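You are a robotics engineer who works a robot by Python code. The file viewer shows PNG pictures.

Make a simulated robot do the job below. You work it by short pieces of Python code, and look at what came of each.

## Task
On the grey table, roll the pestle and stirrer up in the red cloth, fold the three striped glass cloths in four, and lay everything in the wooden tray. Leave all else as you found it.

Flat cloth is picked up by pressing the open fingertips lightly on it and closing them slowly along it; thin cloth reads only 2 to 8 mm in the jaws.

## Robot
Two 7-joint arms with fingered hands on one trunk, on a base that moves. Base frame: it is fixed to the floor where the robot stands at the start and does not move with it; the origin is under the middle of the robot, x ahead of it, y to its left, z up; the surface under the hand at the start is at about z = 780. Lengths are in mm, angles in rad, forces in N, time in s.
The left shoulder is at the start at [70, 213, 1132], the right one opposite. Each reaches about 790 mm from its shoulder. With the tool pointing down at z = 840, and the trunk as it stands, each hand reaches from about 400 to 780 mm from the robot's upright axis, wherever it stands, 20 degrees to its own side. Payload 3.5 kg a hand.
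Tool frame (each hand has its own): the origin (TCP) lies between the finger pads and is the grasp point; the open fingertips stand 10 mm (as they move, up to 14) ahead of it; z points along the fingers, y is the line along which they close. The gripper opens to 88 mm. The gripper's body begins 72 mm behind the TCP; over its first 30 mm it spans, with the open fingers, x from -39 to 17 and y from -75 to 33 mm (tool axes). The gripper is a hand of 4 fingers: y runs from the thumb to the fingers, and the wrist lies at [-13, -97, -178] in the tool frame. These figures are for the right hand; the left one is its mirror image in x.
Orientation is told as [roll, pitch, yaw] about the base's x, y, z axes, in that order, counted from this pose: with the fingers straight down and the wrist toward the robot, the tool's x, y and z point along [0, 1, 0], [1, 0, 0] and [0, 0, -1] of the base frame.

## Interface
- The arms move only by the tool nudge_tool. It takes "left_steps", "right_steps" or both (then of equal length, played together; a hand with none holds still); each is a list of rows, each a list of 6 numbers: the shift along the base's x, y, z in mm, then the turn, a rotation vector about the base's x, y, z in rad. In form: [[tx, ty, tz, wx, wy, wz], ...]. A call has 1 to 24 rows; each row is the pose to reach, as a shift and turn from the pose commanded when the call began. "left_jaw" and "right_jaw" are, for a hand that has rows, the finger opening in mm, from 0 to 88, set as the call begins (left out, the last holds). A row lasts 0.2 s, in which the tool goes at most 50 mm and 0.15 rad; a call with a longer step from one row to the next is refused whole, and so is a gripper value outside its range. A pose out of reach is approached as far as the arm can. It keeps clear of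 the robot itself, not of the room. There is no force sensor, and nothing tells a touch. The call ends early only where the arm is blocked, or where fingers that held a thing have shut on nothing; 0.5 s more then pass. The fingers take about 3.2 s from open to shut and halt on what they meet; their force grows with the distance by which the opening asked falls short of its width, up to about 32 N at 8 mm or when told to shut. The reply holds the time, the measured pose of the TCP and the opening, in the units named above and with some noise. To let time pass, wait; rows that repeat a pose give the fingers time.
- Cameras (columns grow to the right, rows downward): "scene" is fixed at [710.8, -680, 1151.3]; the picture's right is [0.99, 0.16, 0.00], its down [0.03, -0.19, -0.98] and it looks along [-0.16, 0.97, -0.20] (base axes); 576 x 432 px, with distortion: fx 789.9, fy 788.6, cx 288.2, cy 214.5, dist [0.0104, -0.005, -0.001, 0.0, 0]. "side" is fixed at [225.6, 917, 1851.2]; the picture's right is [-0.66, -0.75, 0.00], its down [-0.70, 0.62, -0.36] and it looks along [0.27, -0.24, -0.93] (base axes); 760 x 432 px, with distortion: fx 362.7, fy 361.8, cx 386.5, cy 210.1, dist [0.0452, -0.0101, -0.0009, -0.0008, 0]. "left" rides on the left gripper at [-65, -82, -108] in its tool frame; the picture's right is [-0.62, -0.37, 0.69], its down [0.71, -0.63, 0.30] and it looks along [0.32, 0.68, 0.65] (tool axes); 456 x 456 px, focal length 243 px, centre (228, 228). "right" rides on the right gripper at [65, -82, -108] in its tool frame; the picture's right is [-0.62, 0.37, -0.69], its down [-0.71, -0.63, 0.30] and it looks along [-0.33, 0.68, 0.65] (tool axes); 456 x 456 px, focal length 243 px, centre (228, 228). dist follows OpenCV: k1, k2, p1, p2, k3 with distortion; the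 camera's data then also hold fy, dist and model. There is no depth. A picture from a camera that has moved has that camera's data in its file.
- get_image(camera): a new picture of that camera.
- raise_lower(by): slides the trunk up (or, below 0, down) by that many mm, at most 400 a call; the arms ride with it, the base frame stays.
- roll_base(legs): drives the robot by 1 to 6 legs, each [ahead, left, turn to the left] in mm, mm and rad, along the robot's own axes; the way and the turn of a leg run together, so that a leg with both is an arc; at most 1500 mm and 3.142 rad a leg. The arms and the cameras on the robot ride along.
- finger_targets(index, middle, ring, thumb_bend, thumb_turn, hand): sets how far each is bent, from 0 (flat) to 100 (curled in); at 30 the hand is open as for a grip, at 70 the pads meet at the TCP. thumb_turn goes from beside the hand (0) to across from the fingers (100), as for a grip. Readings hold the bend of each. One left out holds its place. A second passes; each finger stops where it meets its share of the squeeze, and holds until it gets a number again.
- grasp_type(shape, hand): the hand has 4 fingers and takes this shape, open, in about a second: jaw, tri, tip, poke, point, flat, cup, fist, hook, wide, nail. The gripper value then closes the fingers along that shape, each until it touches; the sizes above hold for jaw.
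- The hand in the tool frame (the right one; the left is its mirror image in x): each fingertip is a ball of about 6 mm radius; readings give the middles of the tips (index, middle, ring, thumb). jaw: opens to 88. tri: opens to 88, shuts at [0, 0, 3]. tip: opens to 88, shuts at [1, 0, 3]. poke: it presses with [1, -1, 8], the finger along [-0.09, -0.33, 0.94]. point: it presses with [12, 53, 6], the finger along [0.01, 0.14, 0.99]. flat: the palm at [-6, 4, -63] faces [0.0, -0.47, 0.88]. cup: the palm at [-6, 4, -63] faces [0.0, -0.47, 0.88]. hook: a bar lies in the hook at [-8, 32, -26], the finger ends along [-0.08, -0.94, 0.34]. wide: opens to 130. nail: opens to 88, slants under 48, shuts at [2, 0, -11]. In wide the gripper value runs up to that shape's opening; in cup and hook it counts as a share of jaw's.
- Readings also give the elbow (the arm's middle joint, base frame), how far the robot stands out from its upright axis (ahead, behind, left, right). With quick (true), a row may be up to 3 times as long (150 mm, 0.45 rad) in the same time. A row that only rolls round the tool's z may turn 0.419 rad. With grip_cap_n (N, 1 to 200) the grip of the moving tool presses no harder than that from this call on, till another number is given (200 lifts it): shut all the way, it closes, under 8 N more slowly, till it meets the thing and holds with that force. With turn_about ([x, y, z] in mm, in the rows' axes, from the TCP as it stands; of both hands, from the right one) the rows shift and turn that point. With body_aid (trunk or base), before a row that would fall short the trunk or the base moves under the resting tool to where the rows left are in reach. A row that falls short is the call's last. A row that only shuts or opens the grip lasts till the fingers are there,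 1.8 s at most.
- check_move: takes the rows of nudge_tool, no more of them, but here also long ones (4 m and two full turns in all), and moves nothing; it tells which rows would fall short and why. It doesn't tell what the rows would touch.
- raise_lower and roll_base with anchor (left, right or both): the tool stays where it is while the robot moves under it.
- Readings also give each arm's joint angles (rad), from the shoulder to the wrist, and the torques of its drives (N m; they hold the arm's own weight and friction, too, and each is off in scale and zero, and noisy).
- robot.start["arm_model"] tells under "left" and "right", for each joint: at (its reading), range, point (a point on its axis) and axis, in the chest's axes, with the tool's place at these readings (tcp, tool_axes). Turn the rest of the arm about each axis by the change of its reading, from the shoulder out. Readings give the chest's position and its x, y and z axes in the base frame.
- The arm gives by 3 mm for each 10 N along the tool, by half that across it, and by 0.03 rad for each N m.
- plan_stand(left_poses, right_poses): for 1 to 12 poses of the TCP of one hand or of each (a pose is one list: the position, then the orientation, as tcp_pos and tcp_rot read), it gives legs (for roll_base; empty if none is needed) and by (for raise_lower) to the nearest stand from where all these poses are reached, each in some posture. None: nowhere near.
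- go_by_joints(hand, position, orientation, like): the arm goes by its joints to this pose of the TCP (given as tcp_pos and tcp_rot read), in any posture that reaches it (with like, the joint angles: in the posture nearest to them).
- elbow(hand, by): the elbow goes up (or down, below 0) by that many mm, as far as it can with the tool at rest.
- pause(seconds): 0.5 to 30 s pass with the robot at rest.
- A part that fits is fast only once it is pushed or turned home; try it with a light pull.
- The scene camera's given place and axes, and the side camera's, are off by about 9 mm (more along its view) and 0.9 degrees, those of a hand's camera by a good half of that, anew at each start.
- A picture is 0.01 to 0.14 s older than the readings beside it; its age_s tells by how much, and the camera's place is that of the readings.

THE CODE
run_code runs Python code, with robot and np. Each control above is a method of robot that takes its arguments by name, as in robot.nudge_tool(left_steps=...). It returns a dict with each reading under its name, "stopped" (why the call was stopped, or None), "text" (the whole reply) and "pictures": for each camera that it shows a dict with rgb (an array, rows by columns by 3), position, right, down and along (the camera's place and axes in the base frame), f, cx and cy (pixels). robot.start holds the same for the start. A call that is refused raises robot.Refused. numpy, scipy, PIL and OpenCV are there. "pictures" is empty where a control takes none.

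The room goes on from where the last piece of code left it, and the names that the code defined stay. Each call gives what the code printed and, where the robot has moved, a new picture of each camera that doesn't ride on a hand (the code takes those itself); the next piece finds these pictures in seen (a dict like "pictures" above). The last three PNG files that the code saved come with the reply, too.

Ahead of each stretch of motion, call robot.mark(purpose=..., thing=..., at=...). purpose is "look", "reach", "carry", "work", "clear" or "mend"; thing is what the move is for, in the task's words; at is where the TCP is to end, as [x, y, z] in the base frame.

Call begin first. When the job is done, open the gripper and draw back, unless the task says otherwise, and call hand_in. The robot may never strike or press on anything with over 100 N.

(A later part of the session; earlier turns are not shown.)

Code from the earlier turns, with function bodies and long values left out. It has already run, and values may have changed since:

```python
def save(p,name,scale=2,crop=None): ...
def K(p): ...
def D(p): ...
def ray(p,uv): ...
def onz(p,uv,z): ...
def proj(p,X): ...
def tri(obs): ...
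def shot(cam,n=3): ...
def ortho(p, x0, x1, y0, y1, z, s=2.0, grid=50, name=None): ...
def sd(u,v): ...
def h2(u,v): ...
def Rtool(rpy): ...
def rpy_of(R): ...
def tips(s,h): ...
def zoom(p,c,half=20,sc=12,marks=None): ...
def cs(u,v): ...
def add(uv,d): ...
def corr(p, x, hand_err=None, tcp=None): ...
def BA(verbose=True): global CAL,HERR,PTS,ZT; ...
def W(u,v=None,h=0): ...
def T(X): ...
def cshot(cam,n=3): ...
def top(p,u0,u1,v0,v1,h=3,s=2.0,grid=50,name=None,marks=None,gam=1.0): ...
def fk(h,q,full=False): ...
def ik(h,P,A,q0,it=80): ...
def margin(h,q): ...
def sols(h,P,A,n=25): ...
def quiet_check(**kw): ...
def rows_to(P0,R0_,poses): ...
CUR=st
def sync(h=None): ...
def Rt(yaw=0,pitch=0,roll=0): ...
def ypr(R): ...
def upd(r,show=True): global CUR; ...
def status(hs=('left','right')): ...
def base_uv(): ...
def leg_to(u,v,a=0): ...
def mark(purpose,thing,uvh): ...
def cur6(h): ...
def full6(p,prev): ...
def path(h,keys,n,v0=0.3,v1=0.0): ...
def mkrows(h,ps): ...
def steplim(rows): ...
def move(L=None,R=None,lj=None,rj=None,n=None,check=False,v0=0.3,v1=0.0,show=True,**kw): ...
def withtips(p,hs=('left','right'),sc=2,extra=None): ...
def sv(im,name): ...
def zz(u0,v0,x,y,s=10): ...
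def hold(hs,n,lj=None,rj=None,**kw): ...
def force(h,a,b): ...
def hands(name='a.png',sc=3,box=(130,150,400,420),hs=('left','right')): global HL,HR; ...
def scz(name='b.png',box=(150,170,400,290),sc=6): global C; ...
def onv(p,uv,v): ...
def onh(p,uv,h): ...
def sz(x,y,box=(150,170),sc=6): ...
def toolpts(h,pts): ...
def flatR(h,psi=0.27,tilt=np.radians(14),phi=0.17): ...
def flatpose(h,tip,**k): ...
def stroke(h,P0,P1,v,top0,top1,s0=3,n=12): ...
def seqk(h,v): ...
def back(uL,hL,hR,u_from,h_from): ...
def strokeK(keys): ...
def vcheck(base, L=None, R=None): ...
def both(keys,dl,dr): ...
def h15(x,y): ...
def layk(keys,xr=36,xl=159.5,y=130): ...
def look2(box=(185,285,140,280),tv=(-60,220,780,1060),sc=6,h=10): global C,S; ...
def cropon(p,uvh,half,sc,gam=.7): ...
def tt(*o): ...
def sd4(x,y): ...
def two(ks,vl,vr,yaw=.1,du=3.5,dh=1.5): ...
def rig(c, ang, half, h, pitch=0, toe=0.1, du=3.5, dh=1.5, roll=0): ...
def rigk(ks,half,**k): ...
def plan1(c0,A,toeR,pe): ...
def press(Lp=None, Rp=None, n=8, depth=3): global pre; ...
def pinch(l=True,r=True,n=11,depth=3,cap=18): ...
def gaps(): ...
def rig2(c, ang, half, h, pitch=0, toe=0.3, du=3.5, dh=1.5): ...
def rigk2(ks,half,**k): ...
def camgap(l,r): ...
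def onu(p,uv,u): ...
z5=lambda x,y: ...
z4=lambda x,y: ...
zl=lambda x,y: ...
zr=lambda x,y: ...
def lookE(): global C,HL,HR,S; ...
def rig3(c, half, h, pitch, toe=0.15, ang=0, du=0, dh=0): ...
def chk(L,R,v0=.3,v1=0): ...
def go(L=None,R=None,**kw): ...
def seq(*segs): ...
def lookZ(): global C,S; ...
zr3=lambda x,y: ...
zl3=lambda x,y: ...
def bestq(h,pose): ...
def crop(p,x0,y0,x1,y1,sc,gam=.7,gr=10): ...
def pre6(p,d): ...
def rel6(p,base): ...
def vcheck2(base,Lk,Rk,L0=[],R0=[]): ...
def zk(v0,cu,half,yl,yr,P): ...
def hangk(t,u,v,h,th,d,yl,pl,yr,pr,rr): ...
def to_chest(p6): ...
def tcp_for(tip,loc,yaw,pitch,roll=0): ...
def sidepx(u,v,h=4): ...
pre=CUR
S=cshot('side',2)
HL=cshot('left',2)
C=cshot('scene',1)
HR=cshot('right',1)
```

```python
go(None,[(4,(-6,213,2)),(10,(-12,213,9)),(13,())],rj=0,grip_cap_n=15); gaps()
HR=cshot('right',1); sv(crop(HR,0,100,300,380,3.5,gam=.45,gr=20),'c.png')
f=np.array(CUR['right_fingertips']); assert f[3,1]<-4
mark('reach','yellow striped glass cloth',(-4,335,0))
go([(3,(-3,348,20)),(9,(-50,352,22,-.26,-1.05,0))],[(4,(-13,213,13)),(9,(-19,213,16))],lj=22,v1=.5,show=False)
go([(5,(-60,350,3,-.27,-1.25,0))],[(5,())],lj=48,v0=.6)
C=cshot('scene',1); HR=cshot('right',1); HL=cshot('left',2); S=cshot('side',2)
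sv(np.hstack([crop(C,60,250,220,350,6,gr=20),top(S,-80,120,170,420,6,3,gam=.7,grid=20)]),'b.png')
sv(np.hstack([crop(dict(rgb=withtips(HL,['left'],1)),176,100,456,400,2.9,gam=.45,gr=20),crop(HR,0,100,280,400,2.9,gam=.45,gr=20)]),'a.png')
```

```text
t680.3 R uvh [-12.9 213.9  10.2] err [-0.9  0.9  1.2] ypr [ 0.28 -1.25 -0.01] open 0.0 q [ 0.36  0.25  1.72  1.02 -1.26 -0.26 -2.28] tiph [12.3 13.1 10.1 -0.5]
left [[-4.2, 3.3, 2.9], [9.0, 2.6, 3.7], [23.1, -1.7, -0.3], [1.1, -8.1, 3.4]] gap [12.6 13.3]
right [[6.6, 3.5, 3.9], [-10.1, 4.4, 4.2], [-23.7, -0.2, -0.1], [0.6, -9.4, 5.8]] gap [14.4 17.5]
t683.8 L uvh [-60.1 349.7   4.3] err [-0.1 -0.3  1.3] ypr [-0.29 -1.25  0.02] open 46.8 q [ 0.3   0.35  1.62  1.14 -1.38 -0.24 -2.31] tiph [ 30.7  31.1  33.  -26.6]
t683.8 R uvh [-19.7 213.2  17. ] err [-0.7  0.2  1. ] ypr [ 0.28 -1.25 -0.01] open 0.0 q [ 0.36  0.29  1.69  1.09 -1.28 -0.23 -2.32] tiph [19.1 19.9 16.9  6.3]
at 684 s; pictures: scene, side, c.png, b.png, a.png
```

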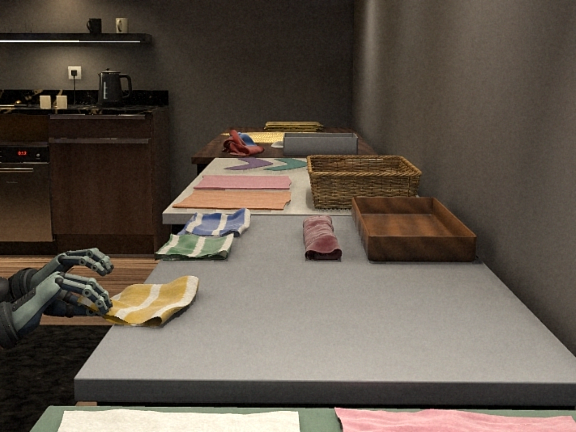

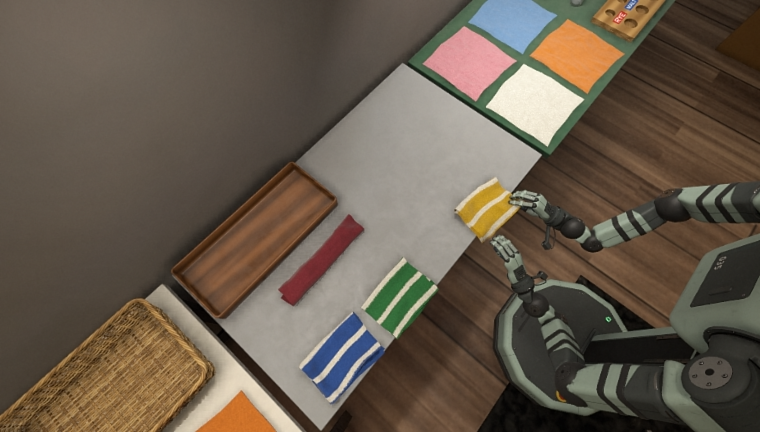

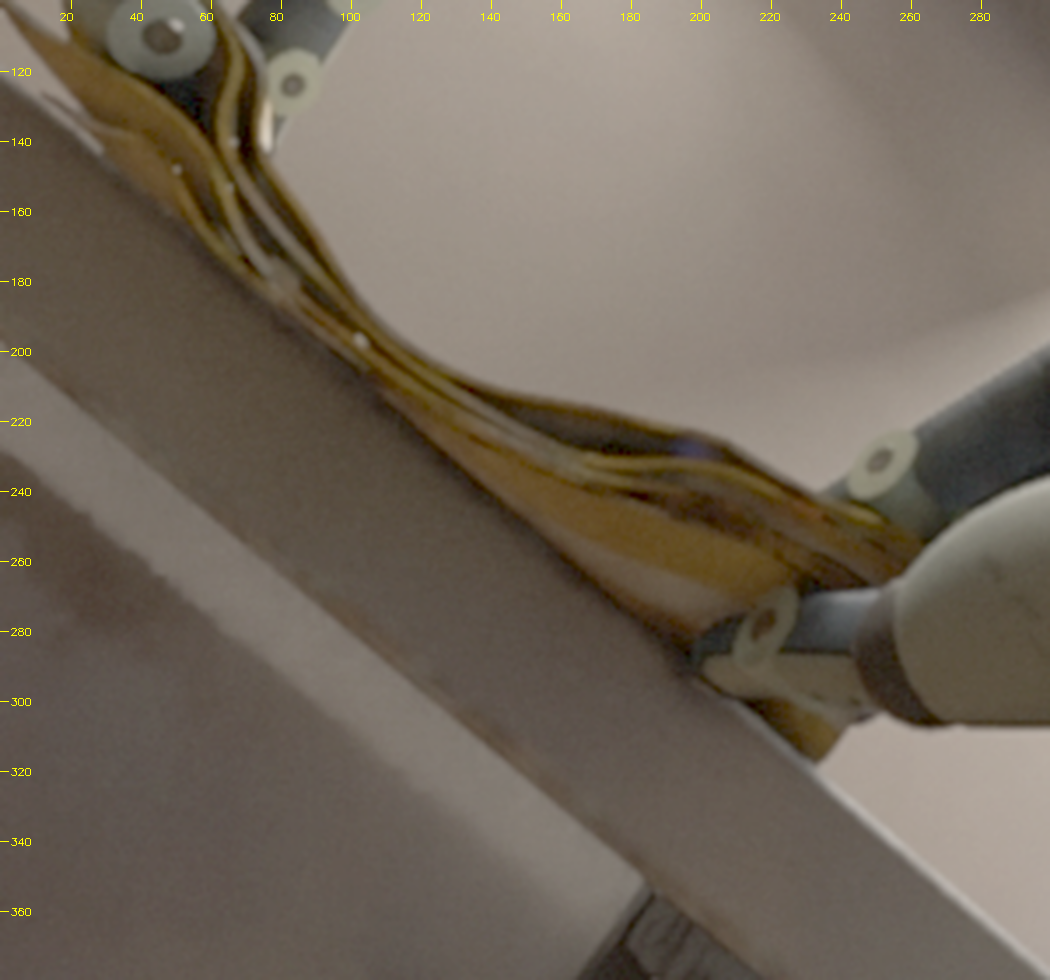

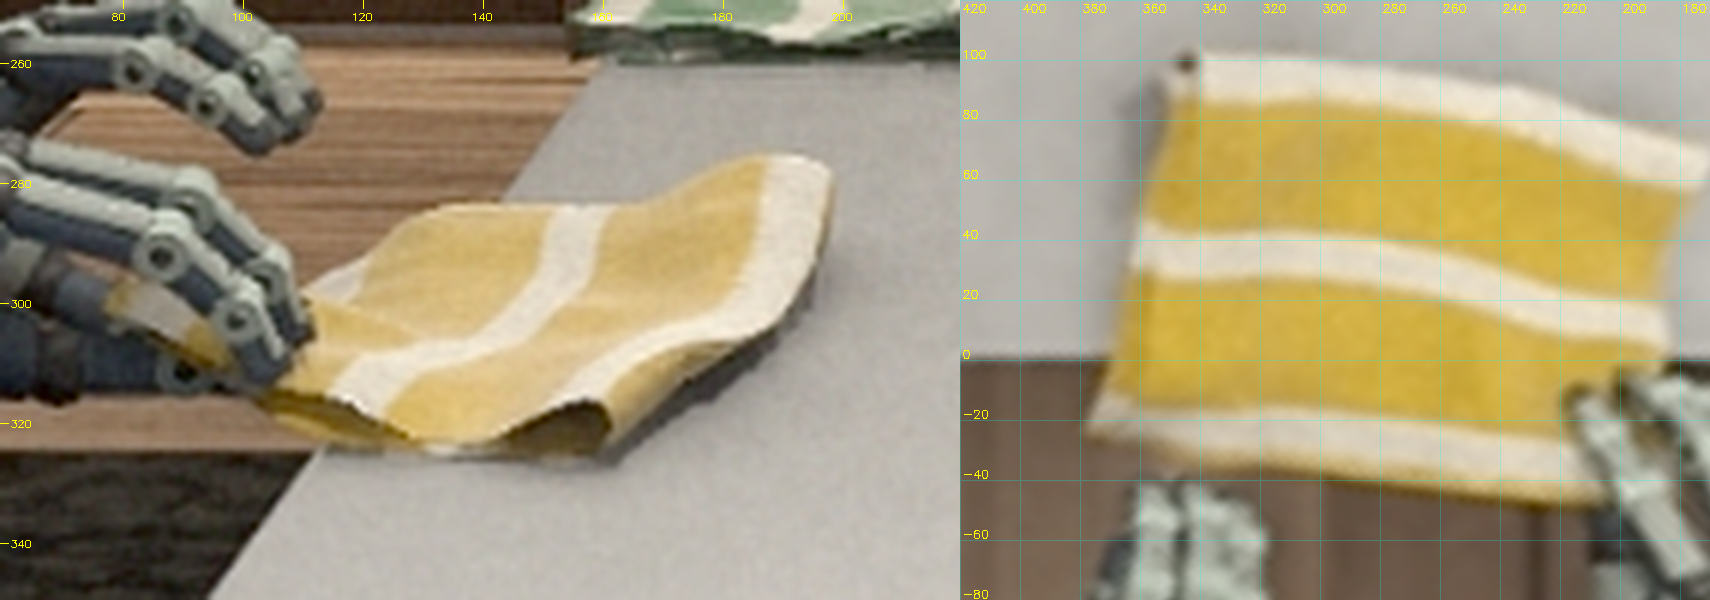

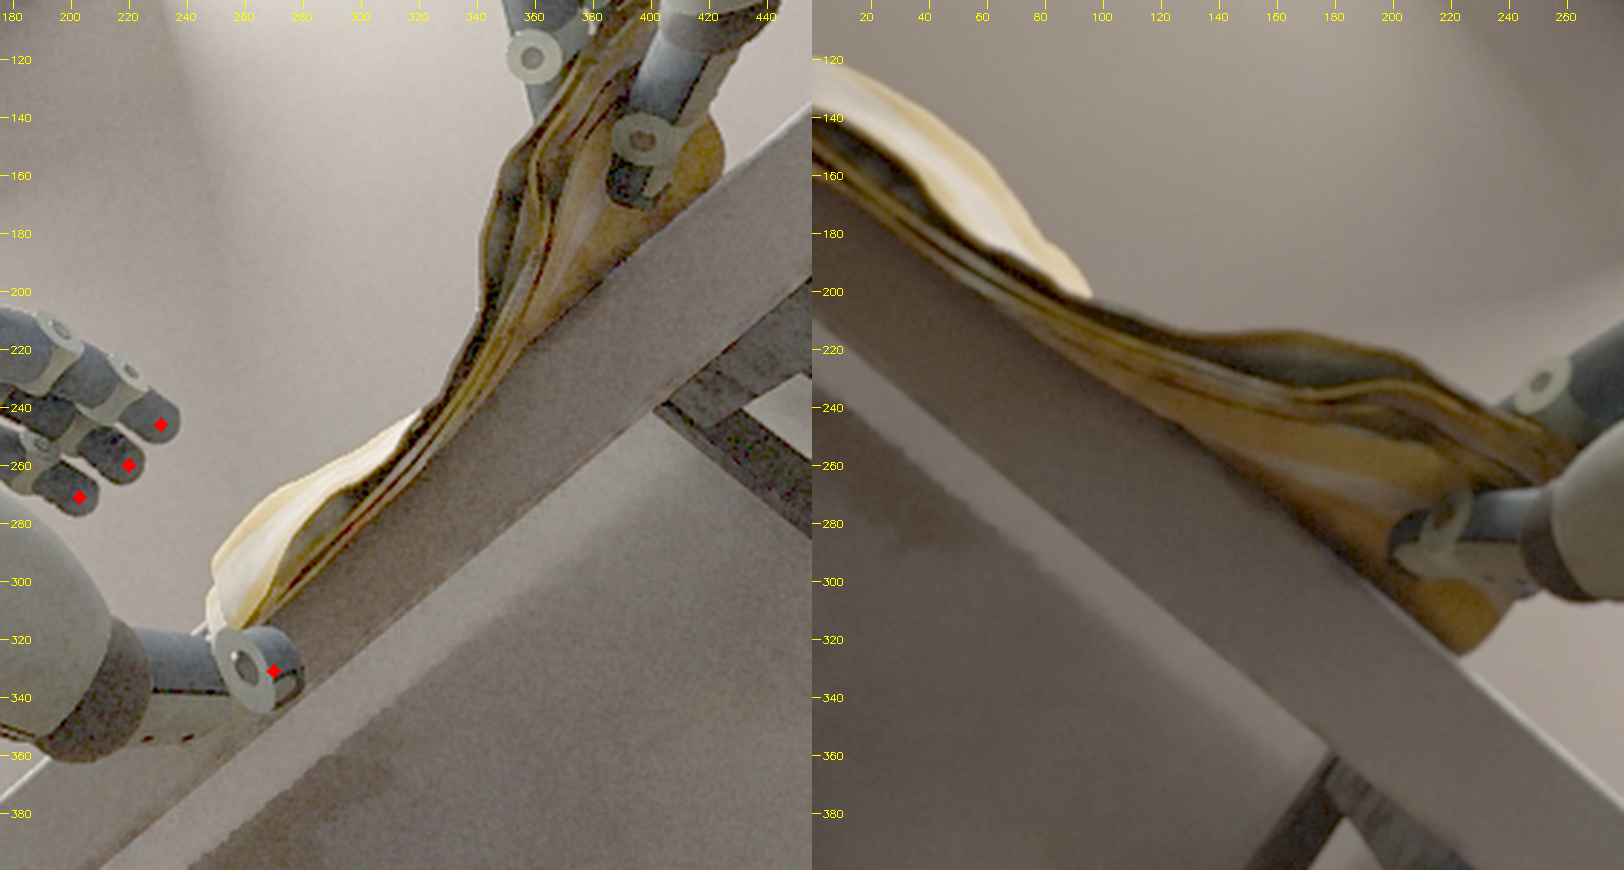

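```python
print(onu(HL,(272,308),-22),onu(HL,(300,281),-25))
Lk=[(9,(-4,339,1.5,-.25,-1.25,0))]; print(camgap(Lk[0][1],cur6('right')))
go(Lk,None); print(T(tips(CUR,'left')).round(1))
HL=cshot('left',2); HR=cshot('right',1)
sv(np.hstack([crop(dict(rgb=withtips(HL,['left'],1)),156,180,356,380,4.3,gam=.45,gr=20),crop(HR,0,60,200,260,4.3,gam=.45,gr=20)]),'a.png')
```

```text
[-22.  350.2 -13.7] [-25.  322.8 -12.6]
69.7
t686.0 L uvh [ -4.5 338.3   2.5] err [-0.5 -0.7  1. ] ypr [-0.27 -1.25  0.01] open 46.8 q [ 0.36  0.22  1.76  0.92 -1.25 -0.3  -2.23] tiph [ 28.9  29.3  31.1 -28.4]
[[  5.9 330.4  28.9]
 [ 11.  343.6  29.3]
 [ 10.4 358.5  31.1]
 [-10.5 340.  -28.4]]
at 686 s; pictures: scene, side, a.png
```

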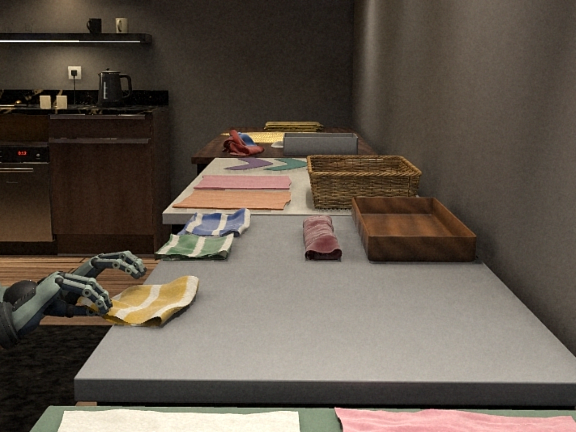

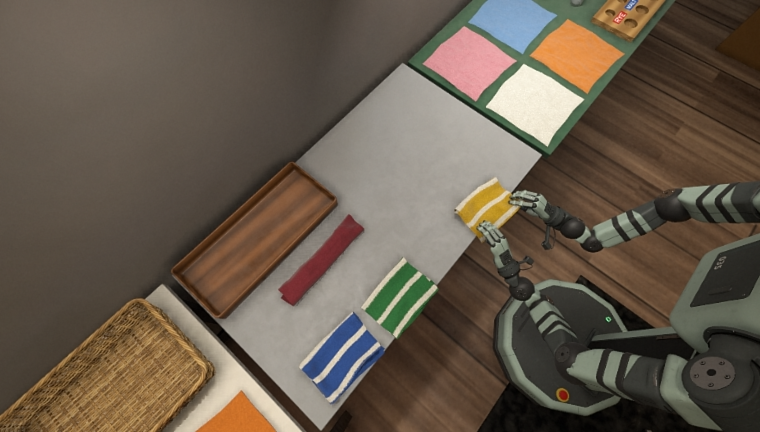

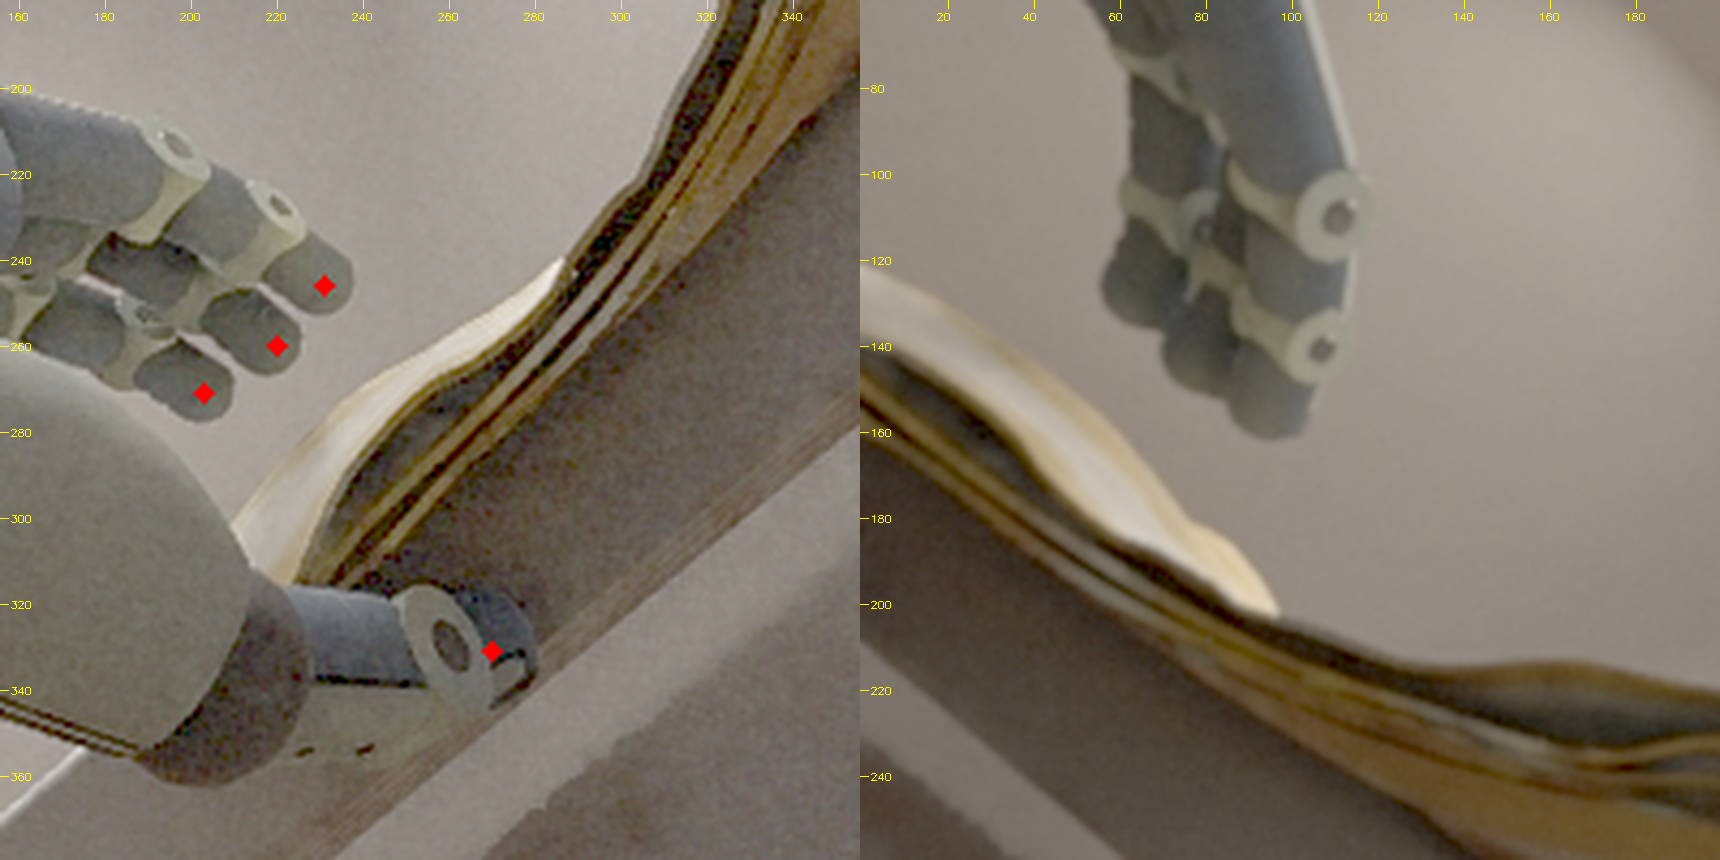

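```python
go([(4,(-6,339,5)),(9,(-11,339,12)),(11,())],None,lj=0,grip_cap_n=15); gaps()
HL=cshot('left',2); sv(crop(HL,156,100,456,380,3.5,gam=.45,gr=20),'a.png')
def layK(vc,half,ang=0,floor=0,L=112,sp=566,toe=.26):
    return rigk([(7,(sp-10,vc),ang,L+floor+22,-.55),(11,(sp-28,vc),ang,L*.86+floor,-.55),(17,(sp-L*.64,vc),ang,L*.52+floor,-.52),(22,(sp-L+8,vc),ang,30+floor,-.5)],half,toe=toe,du=0,dh=1.0)
vc=276; b,_,_=base_uv()
s=rigk([(6,(-8,vc),0,70,-1.1),(13,(15,vc),.04,145,-.8),(20,(45,vc),.08,190,-.55)],63.5,toe=.26,du=0,dh=1.0)
print(chk(*s),[camgap(l[1],r[1]) for l,r in zip(*s)])
lk=layK(676,63.5,.08)
for bu in(-215,-240): print(bu,vcheck2((bu,670,0,0),*lk,L0=[k[1] for k in s[0]],R0=[k[1] for k in s[1]]))
S=cshot('side',6); top(S,340,620,530,1050,47,3,name='b.png',grid=20,gam=.7); top(S,340,620,530,1050,6,3,name='c.png',grid=20,gam=.7)
```

```text
t690.5 L uvh [-11.5 338.2  13. ] err [-0.5 -0.8  1. ] ypr [-0.26 -1.26  0.01] open 0.0 q [ 0.36  0.27  1.72  1.03 -1.27 -0.25 -2.28] tiph [13.6 14.4 12.8 -0. ]
left [[-6.0, 2.0, 4.2], [9.1, 3.6, 6.6], [22.9, 0.1, 1.2], [-1.4, -12.2, 4.6]] gap [14.9 19.1]
right [[6.6, 3.5, 3.9], [-10.1, 4.4, 4.2], [-23.7, -0.2, -0.1], [0.6, -9.4, 5.8]] gap [14.4 17.5]
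('every row is in reach', [(np.float64(12.0), np.float64(0.048)), (np.float64(12.2), np.float64(0.048))]) [70.0, 70.6, 66.4]
-215 every row is in reach
-240 right hand would fall short: row 4 (row 4: the arm is stretched; short by 7.0 mm and 0.0 rad; another posture of the arm reaches the last pose; with body_aid the robot looks for a place from which the rows are in reach)
at 691 s; pictures: scene, side, a.png, b.png, c.png
```

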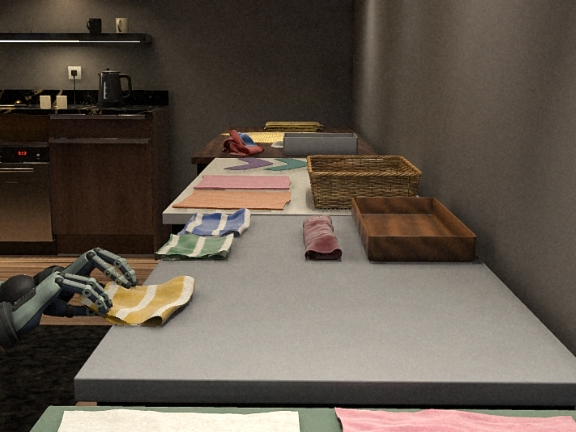

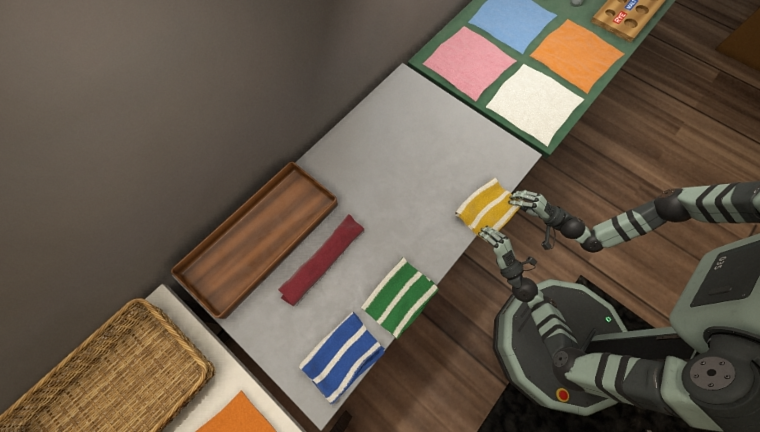

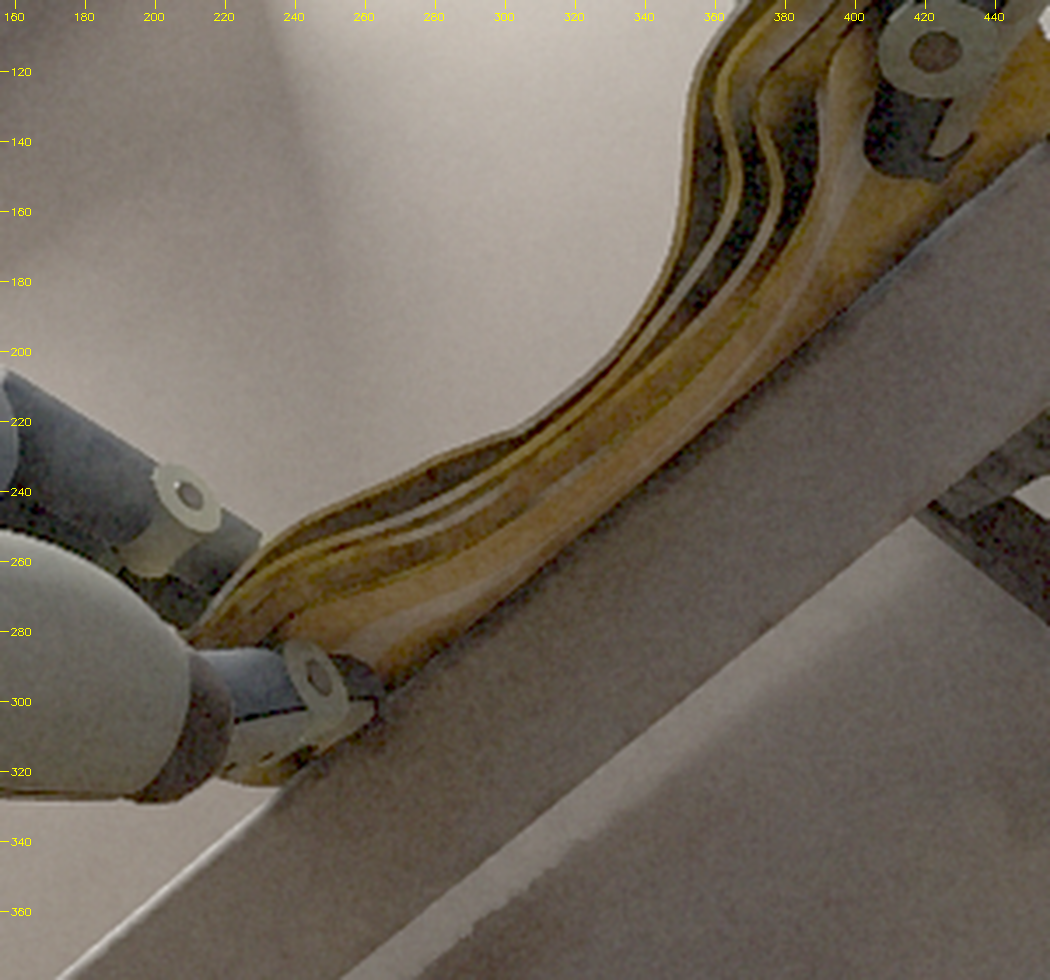

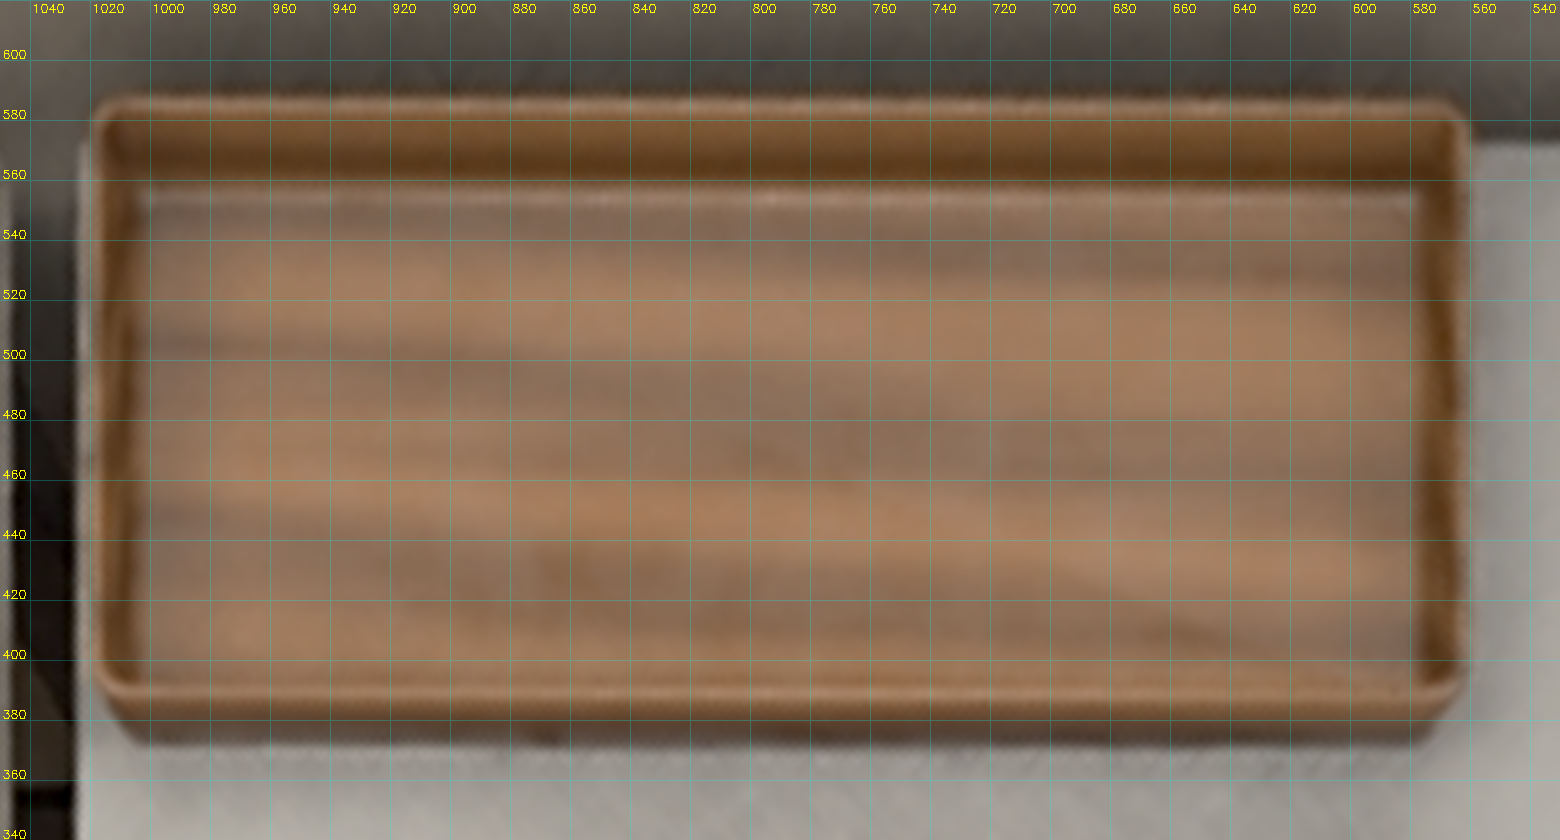

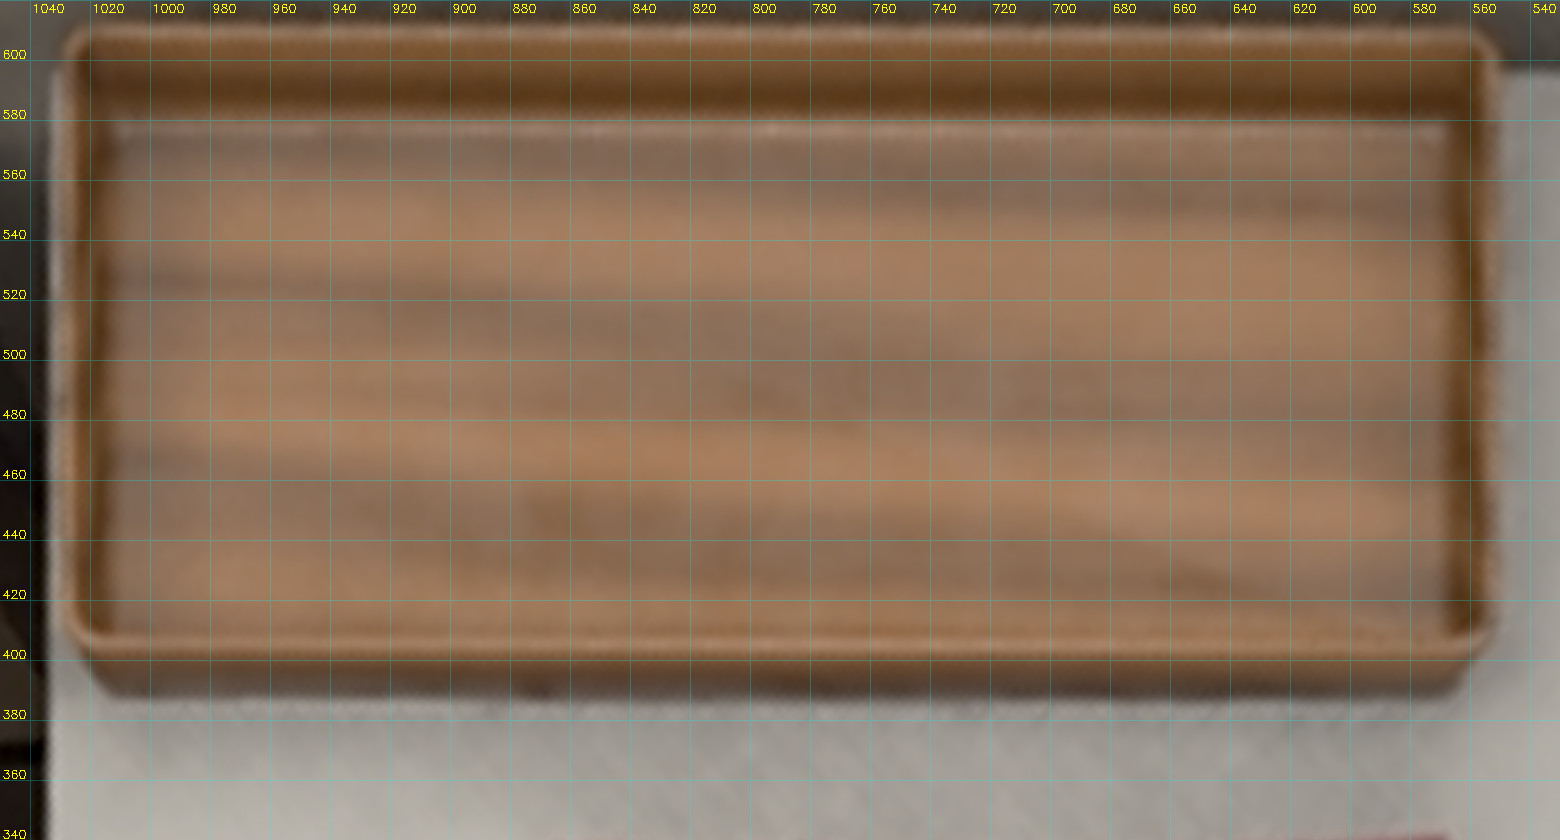

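```python
mark('carry','yellow striped glass cloth',(466,613,35))
go(*s); gaps(); print(T(CUR['left_elbow']),T(CUR['right_elbow']),CUR.get('robot stands out'),[k for k in CUR if 'out' in k])
C=cshot('scene',1); hands(sc=1.5,box=(0,0,456,456)); sv(crop(C,60,140,240,320,5,gr=20),'b.png')
```

```text
t695.7 L uvh [ 40.  338.6 192.4] err [ 0.1 -0.7  1.4] ypr [-0.18 -0.55 -0.  ] open 0.0 q [ 0.76  0.6   2.18  2.04  0.04  1.16 -2.09] tiph [189.9 189.5 191.3 182.1]
t695.7 R uvh [ 50.4 212.5 190.2] err [ 0.3 -0.2  1.2] ypr [ 0.35 -0.55  0.  ] open 0.0 q [ 0.94  0.7   2.05  1.98  0.28  0.92 -1.8 ] tiph [188.7 188.9 190.1 180.8]
left [[-6.0, 2.0, 4.2], [8.8, 3.0, 5.2], [22.9, 0.1, 1.2], [-1.4, -12.2, 4.6]] gap [14.9 18.3]
right [[6.6, 3.5, 3.9], [-10.1, 4.4, 4.2], [-23.7, -0.2, -0.1], [1.0, -10.1, 4.8]] gap [14.7 18.3]
[-293.14951779  631.77924168  222.5       ] [-278.26491148 -112.81422357  265.5       ] None ["left joints allow a turn about the tool's z of", "right joints allow a turn about the tool's z of", 'stands out']
at 696 s; pictures: scene, side, a.png, b.png
```

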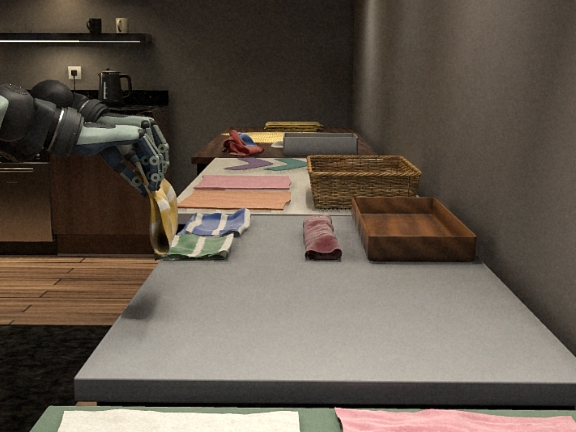

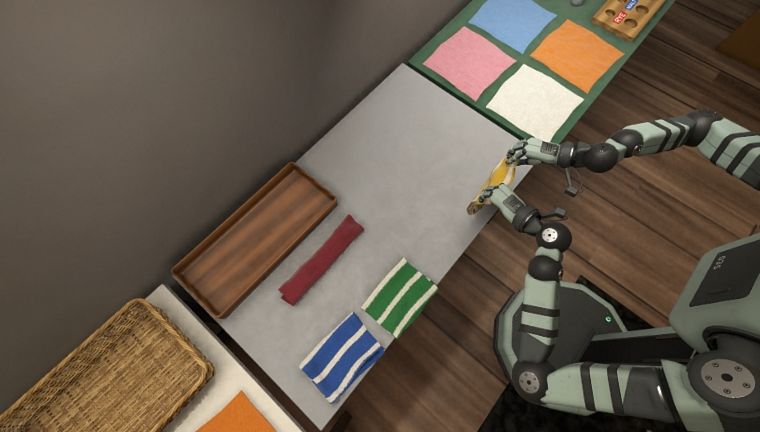

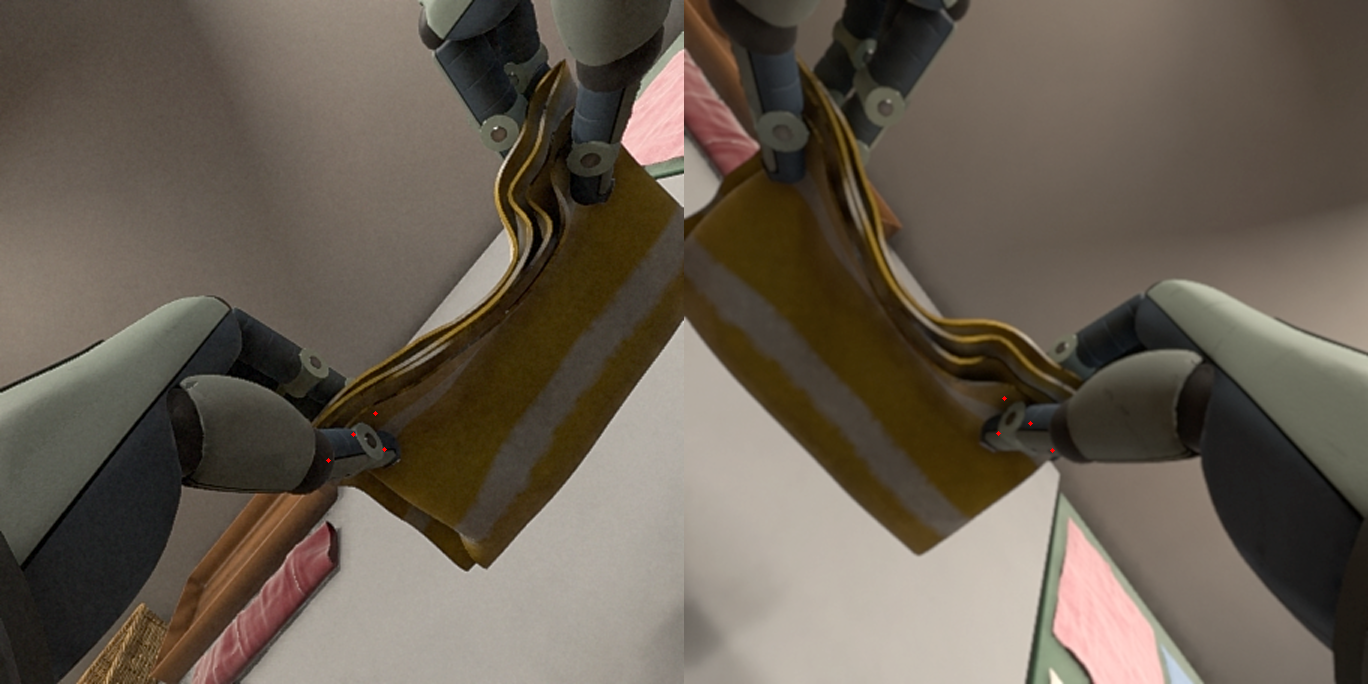

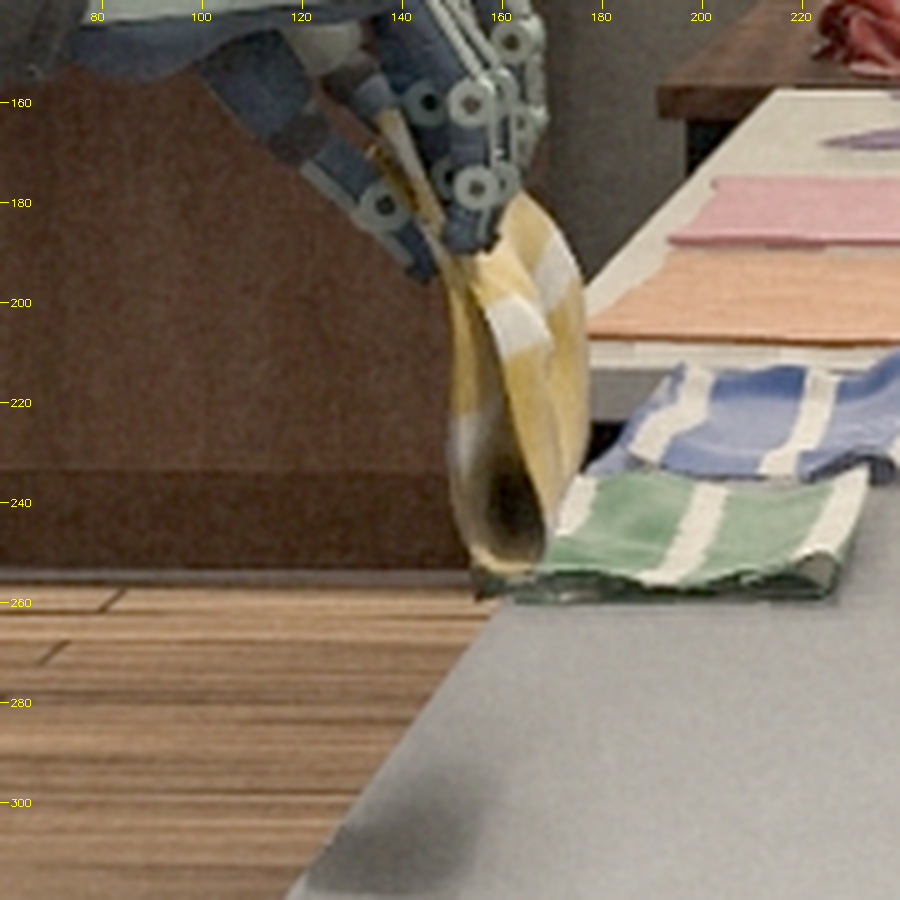

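```python
print(onv(C,(162,255),200))
upd(robot.roll_base(legs=[leg_to(-205,670)]),False); sync(); print(base_uv()); status(); gaps()
C=cshot('scene',1); S=cshot('side',2); sv(crop(C,300,110,500,280,5,gr=20),'b.png')
lk=layK(678,63.5,.05,floor=5,L=104,sp=566); print(chk(*lk))
```

```text
[ 69.8 200.   96.6]
(array([-211. ,  675.2]), 0.009, 1199.7)
t699.4 L uvh [379.9 746.2 191.9] err [0. 0. 0.] ypr [-0.18 -0.55 -0.  ] open 0.0 q [ 0.76  0.57  2.2   1.96  0.08  1.1  -2.09] tiph [189.4 189.  190.9 181.6]
t699.4 R uvh [390.6 621.2 189.8] err [0. 0. 0.] ypr [ 0.35 -0.55 -0.  ] open 0.0 q [ 0.95  0.67  2.05  1.89  0.29  0.87 -1.81] tiph [188.3 188.5 189.8 180.4]
left [[-6.0, 2.0, 4.2], [8.8, 3.0, 5.2], [22.9, 0.1, 1.2], [-1.4, -12.2, 4.6]] gap [14.9 18.3]
right [[6.6, 3.5, 3.9], [-10.1, 4.4, 4.2], [-23.7, -0.2, -0.1], [1.0, -10.1, 4.8]] gap [14.7 18.3]
('every row is in reach', [(np.float64(36.4), np.float64(0.007)), (np.float64(35.5), np.float64(0.009))])
at 701 s; pictures: scene, side, b.png
```

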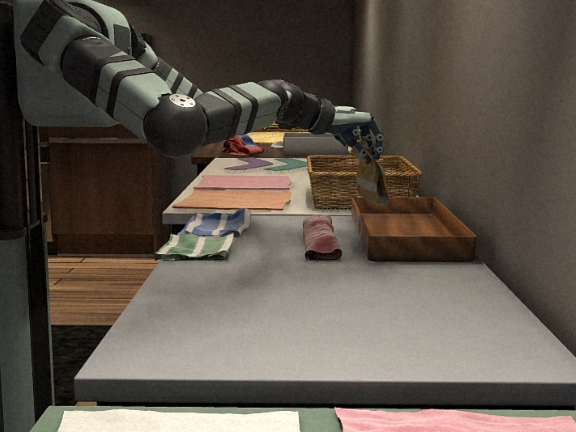

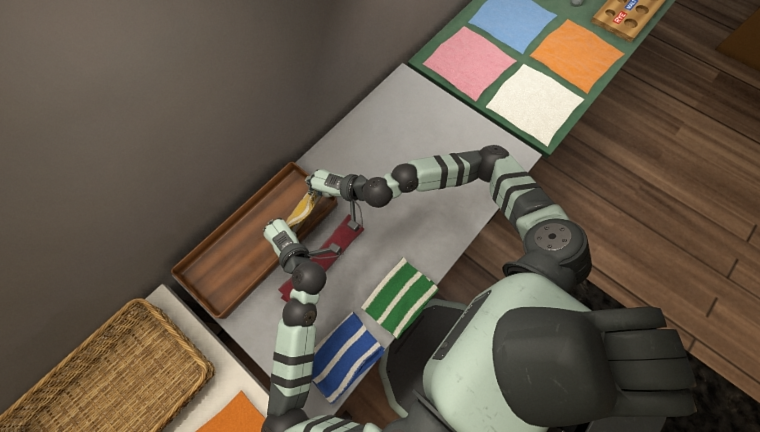

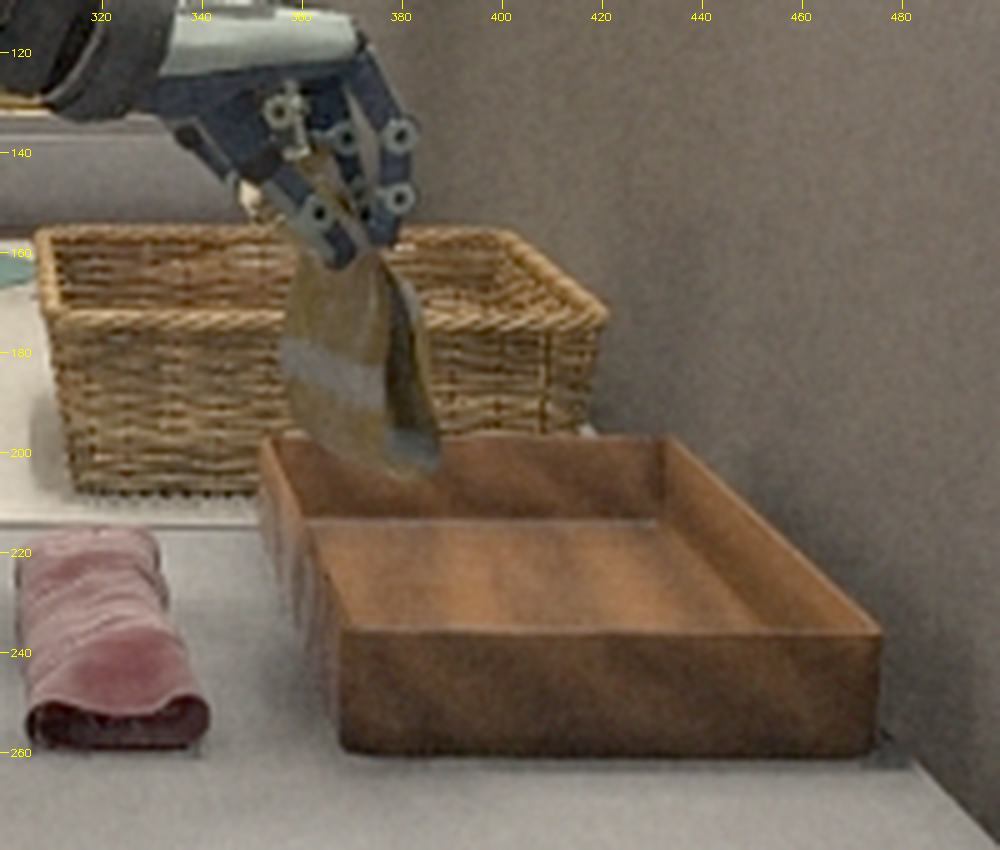

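```python
lk=rigk([(8,(530,679),.03,140,-.55),(12,(532,679),.03,103,-.55),(18,(501,679),.04,63,-.55),(24,(475,679),.05,33,-.55)],63.5,toe=.26,du=0,dh=1.0)
mark('carry','yellow striped glass cloth',lk[1][-1][1])
go(*lk); gaps(); print(T(CUR['left_elbow']),T(CUR['right_elbow']))
C=cshot('scene',2); S=cshot('side',3); hands(sc=1.8,box=(0,0,456,456)); sv(crop(C,320,160,500,270,7,gr=20),'b.png'); top(S,340,620,530,860,15,3,name='c.png',grid=20,gam=.7)
```

```text
t706.6 L uvh [472.5 742.3  34.1] err [ 0.7 -0.1  0.1] ypr [-0.21 -0.55  0.  ] open 0.0 q [ 0.78  0.33  2.    1.16 -0.18  0.51 -2.19] tiph [31.5 31.2 33.1 23.2]
t706.6 R uvh [478.2 615.9  32.6] err [0.1 0.4 0.6] ypr [ 0.31 -0.56  0.  ] open 0.0 q [ 0.88  0.38  1.85  1.12 -0.13  0.4  -2.04] tiph [31.2 31.3 32.5 23.2]
left [[-6.0, 2.0, 4.2], [8.8, 3.0, 5.2], [22.9, 0.1, 1.2], [-2.3, -12.4, 5.2]] gap [14.9 19. ]
right [[6.6, 3.5, 3.9], [-10.1, 4.4, 4.2], [-23.7, -0.2, -0.1], [1.0, -10.1, 4.8]] gap [14.7 18.3]
[ 67.27552855 959.23605711 202.5       ] [ 86.1976784  381.33436803 222.6       ]
at 707 s; pictures: scene, side, a.png, b.png, c.png
```

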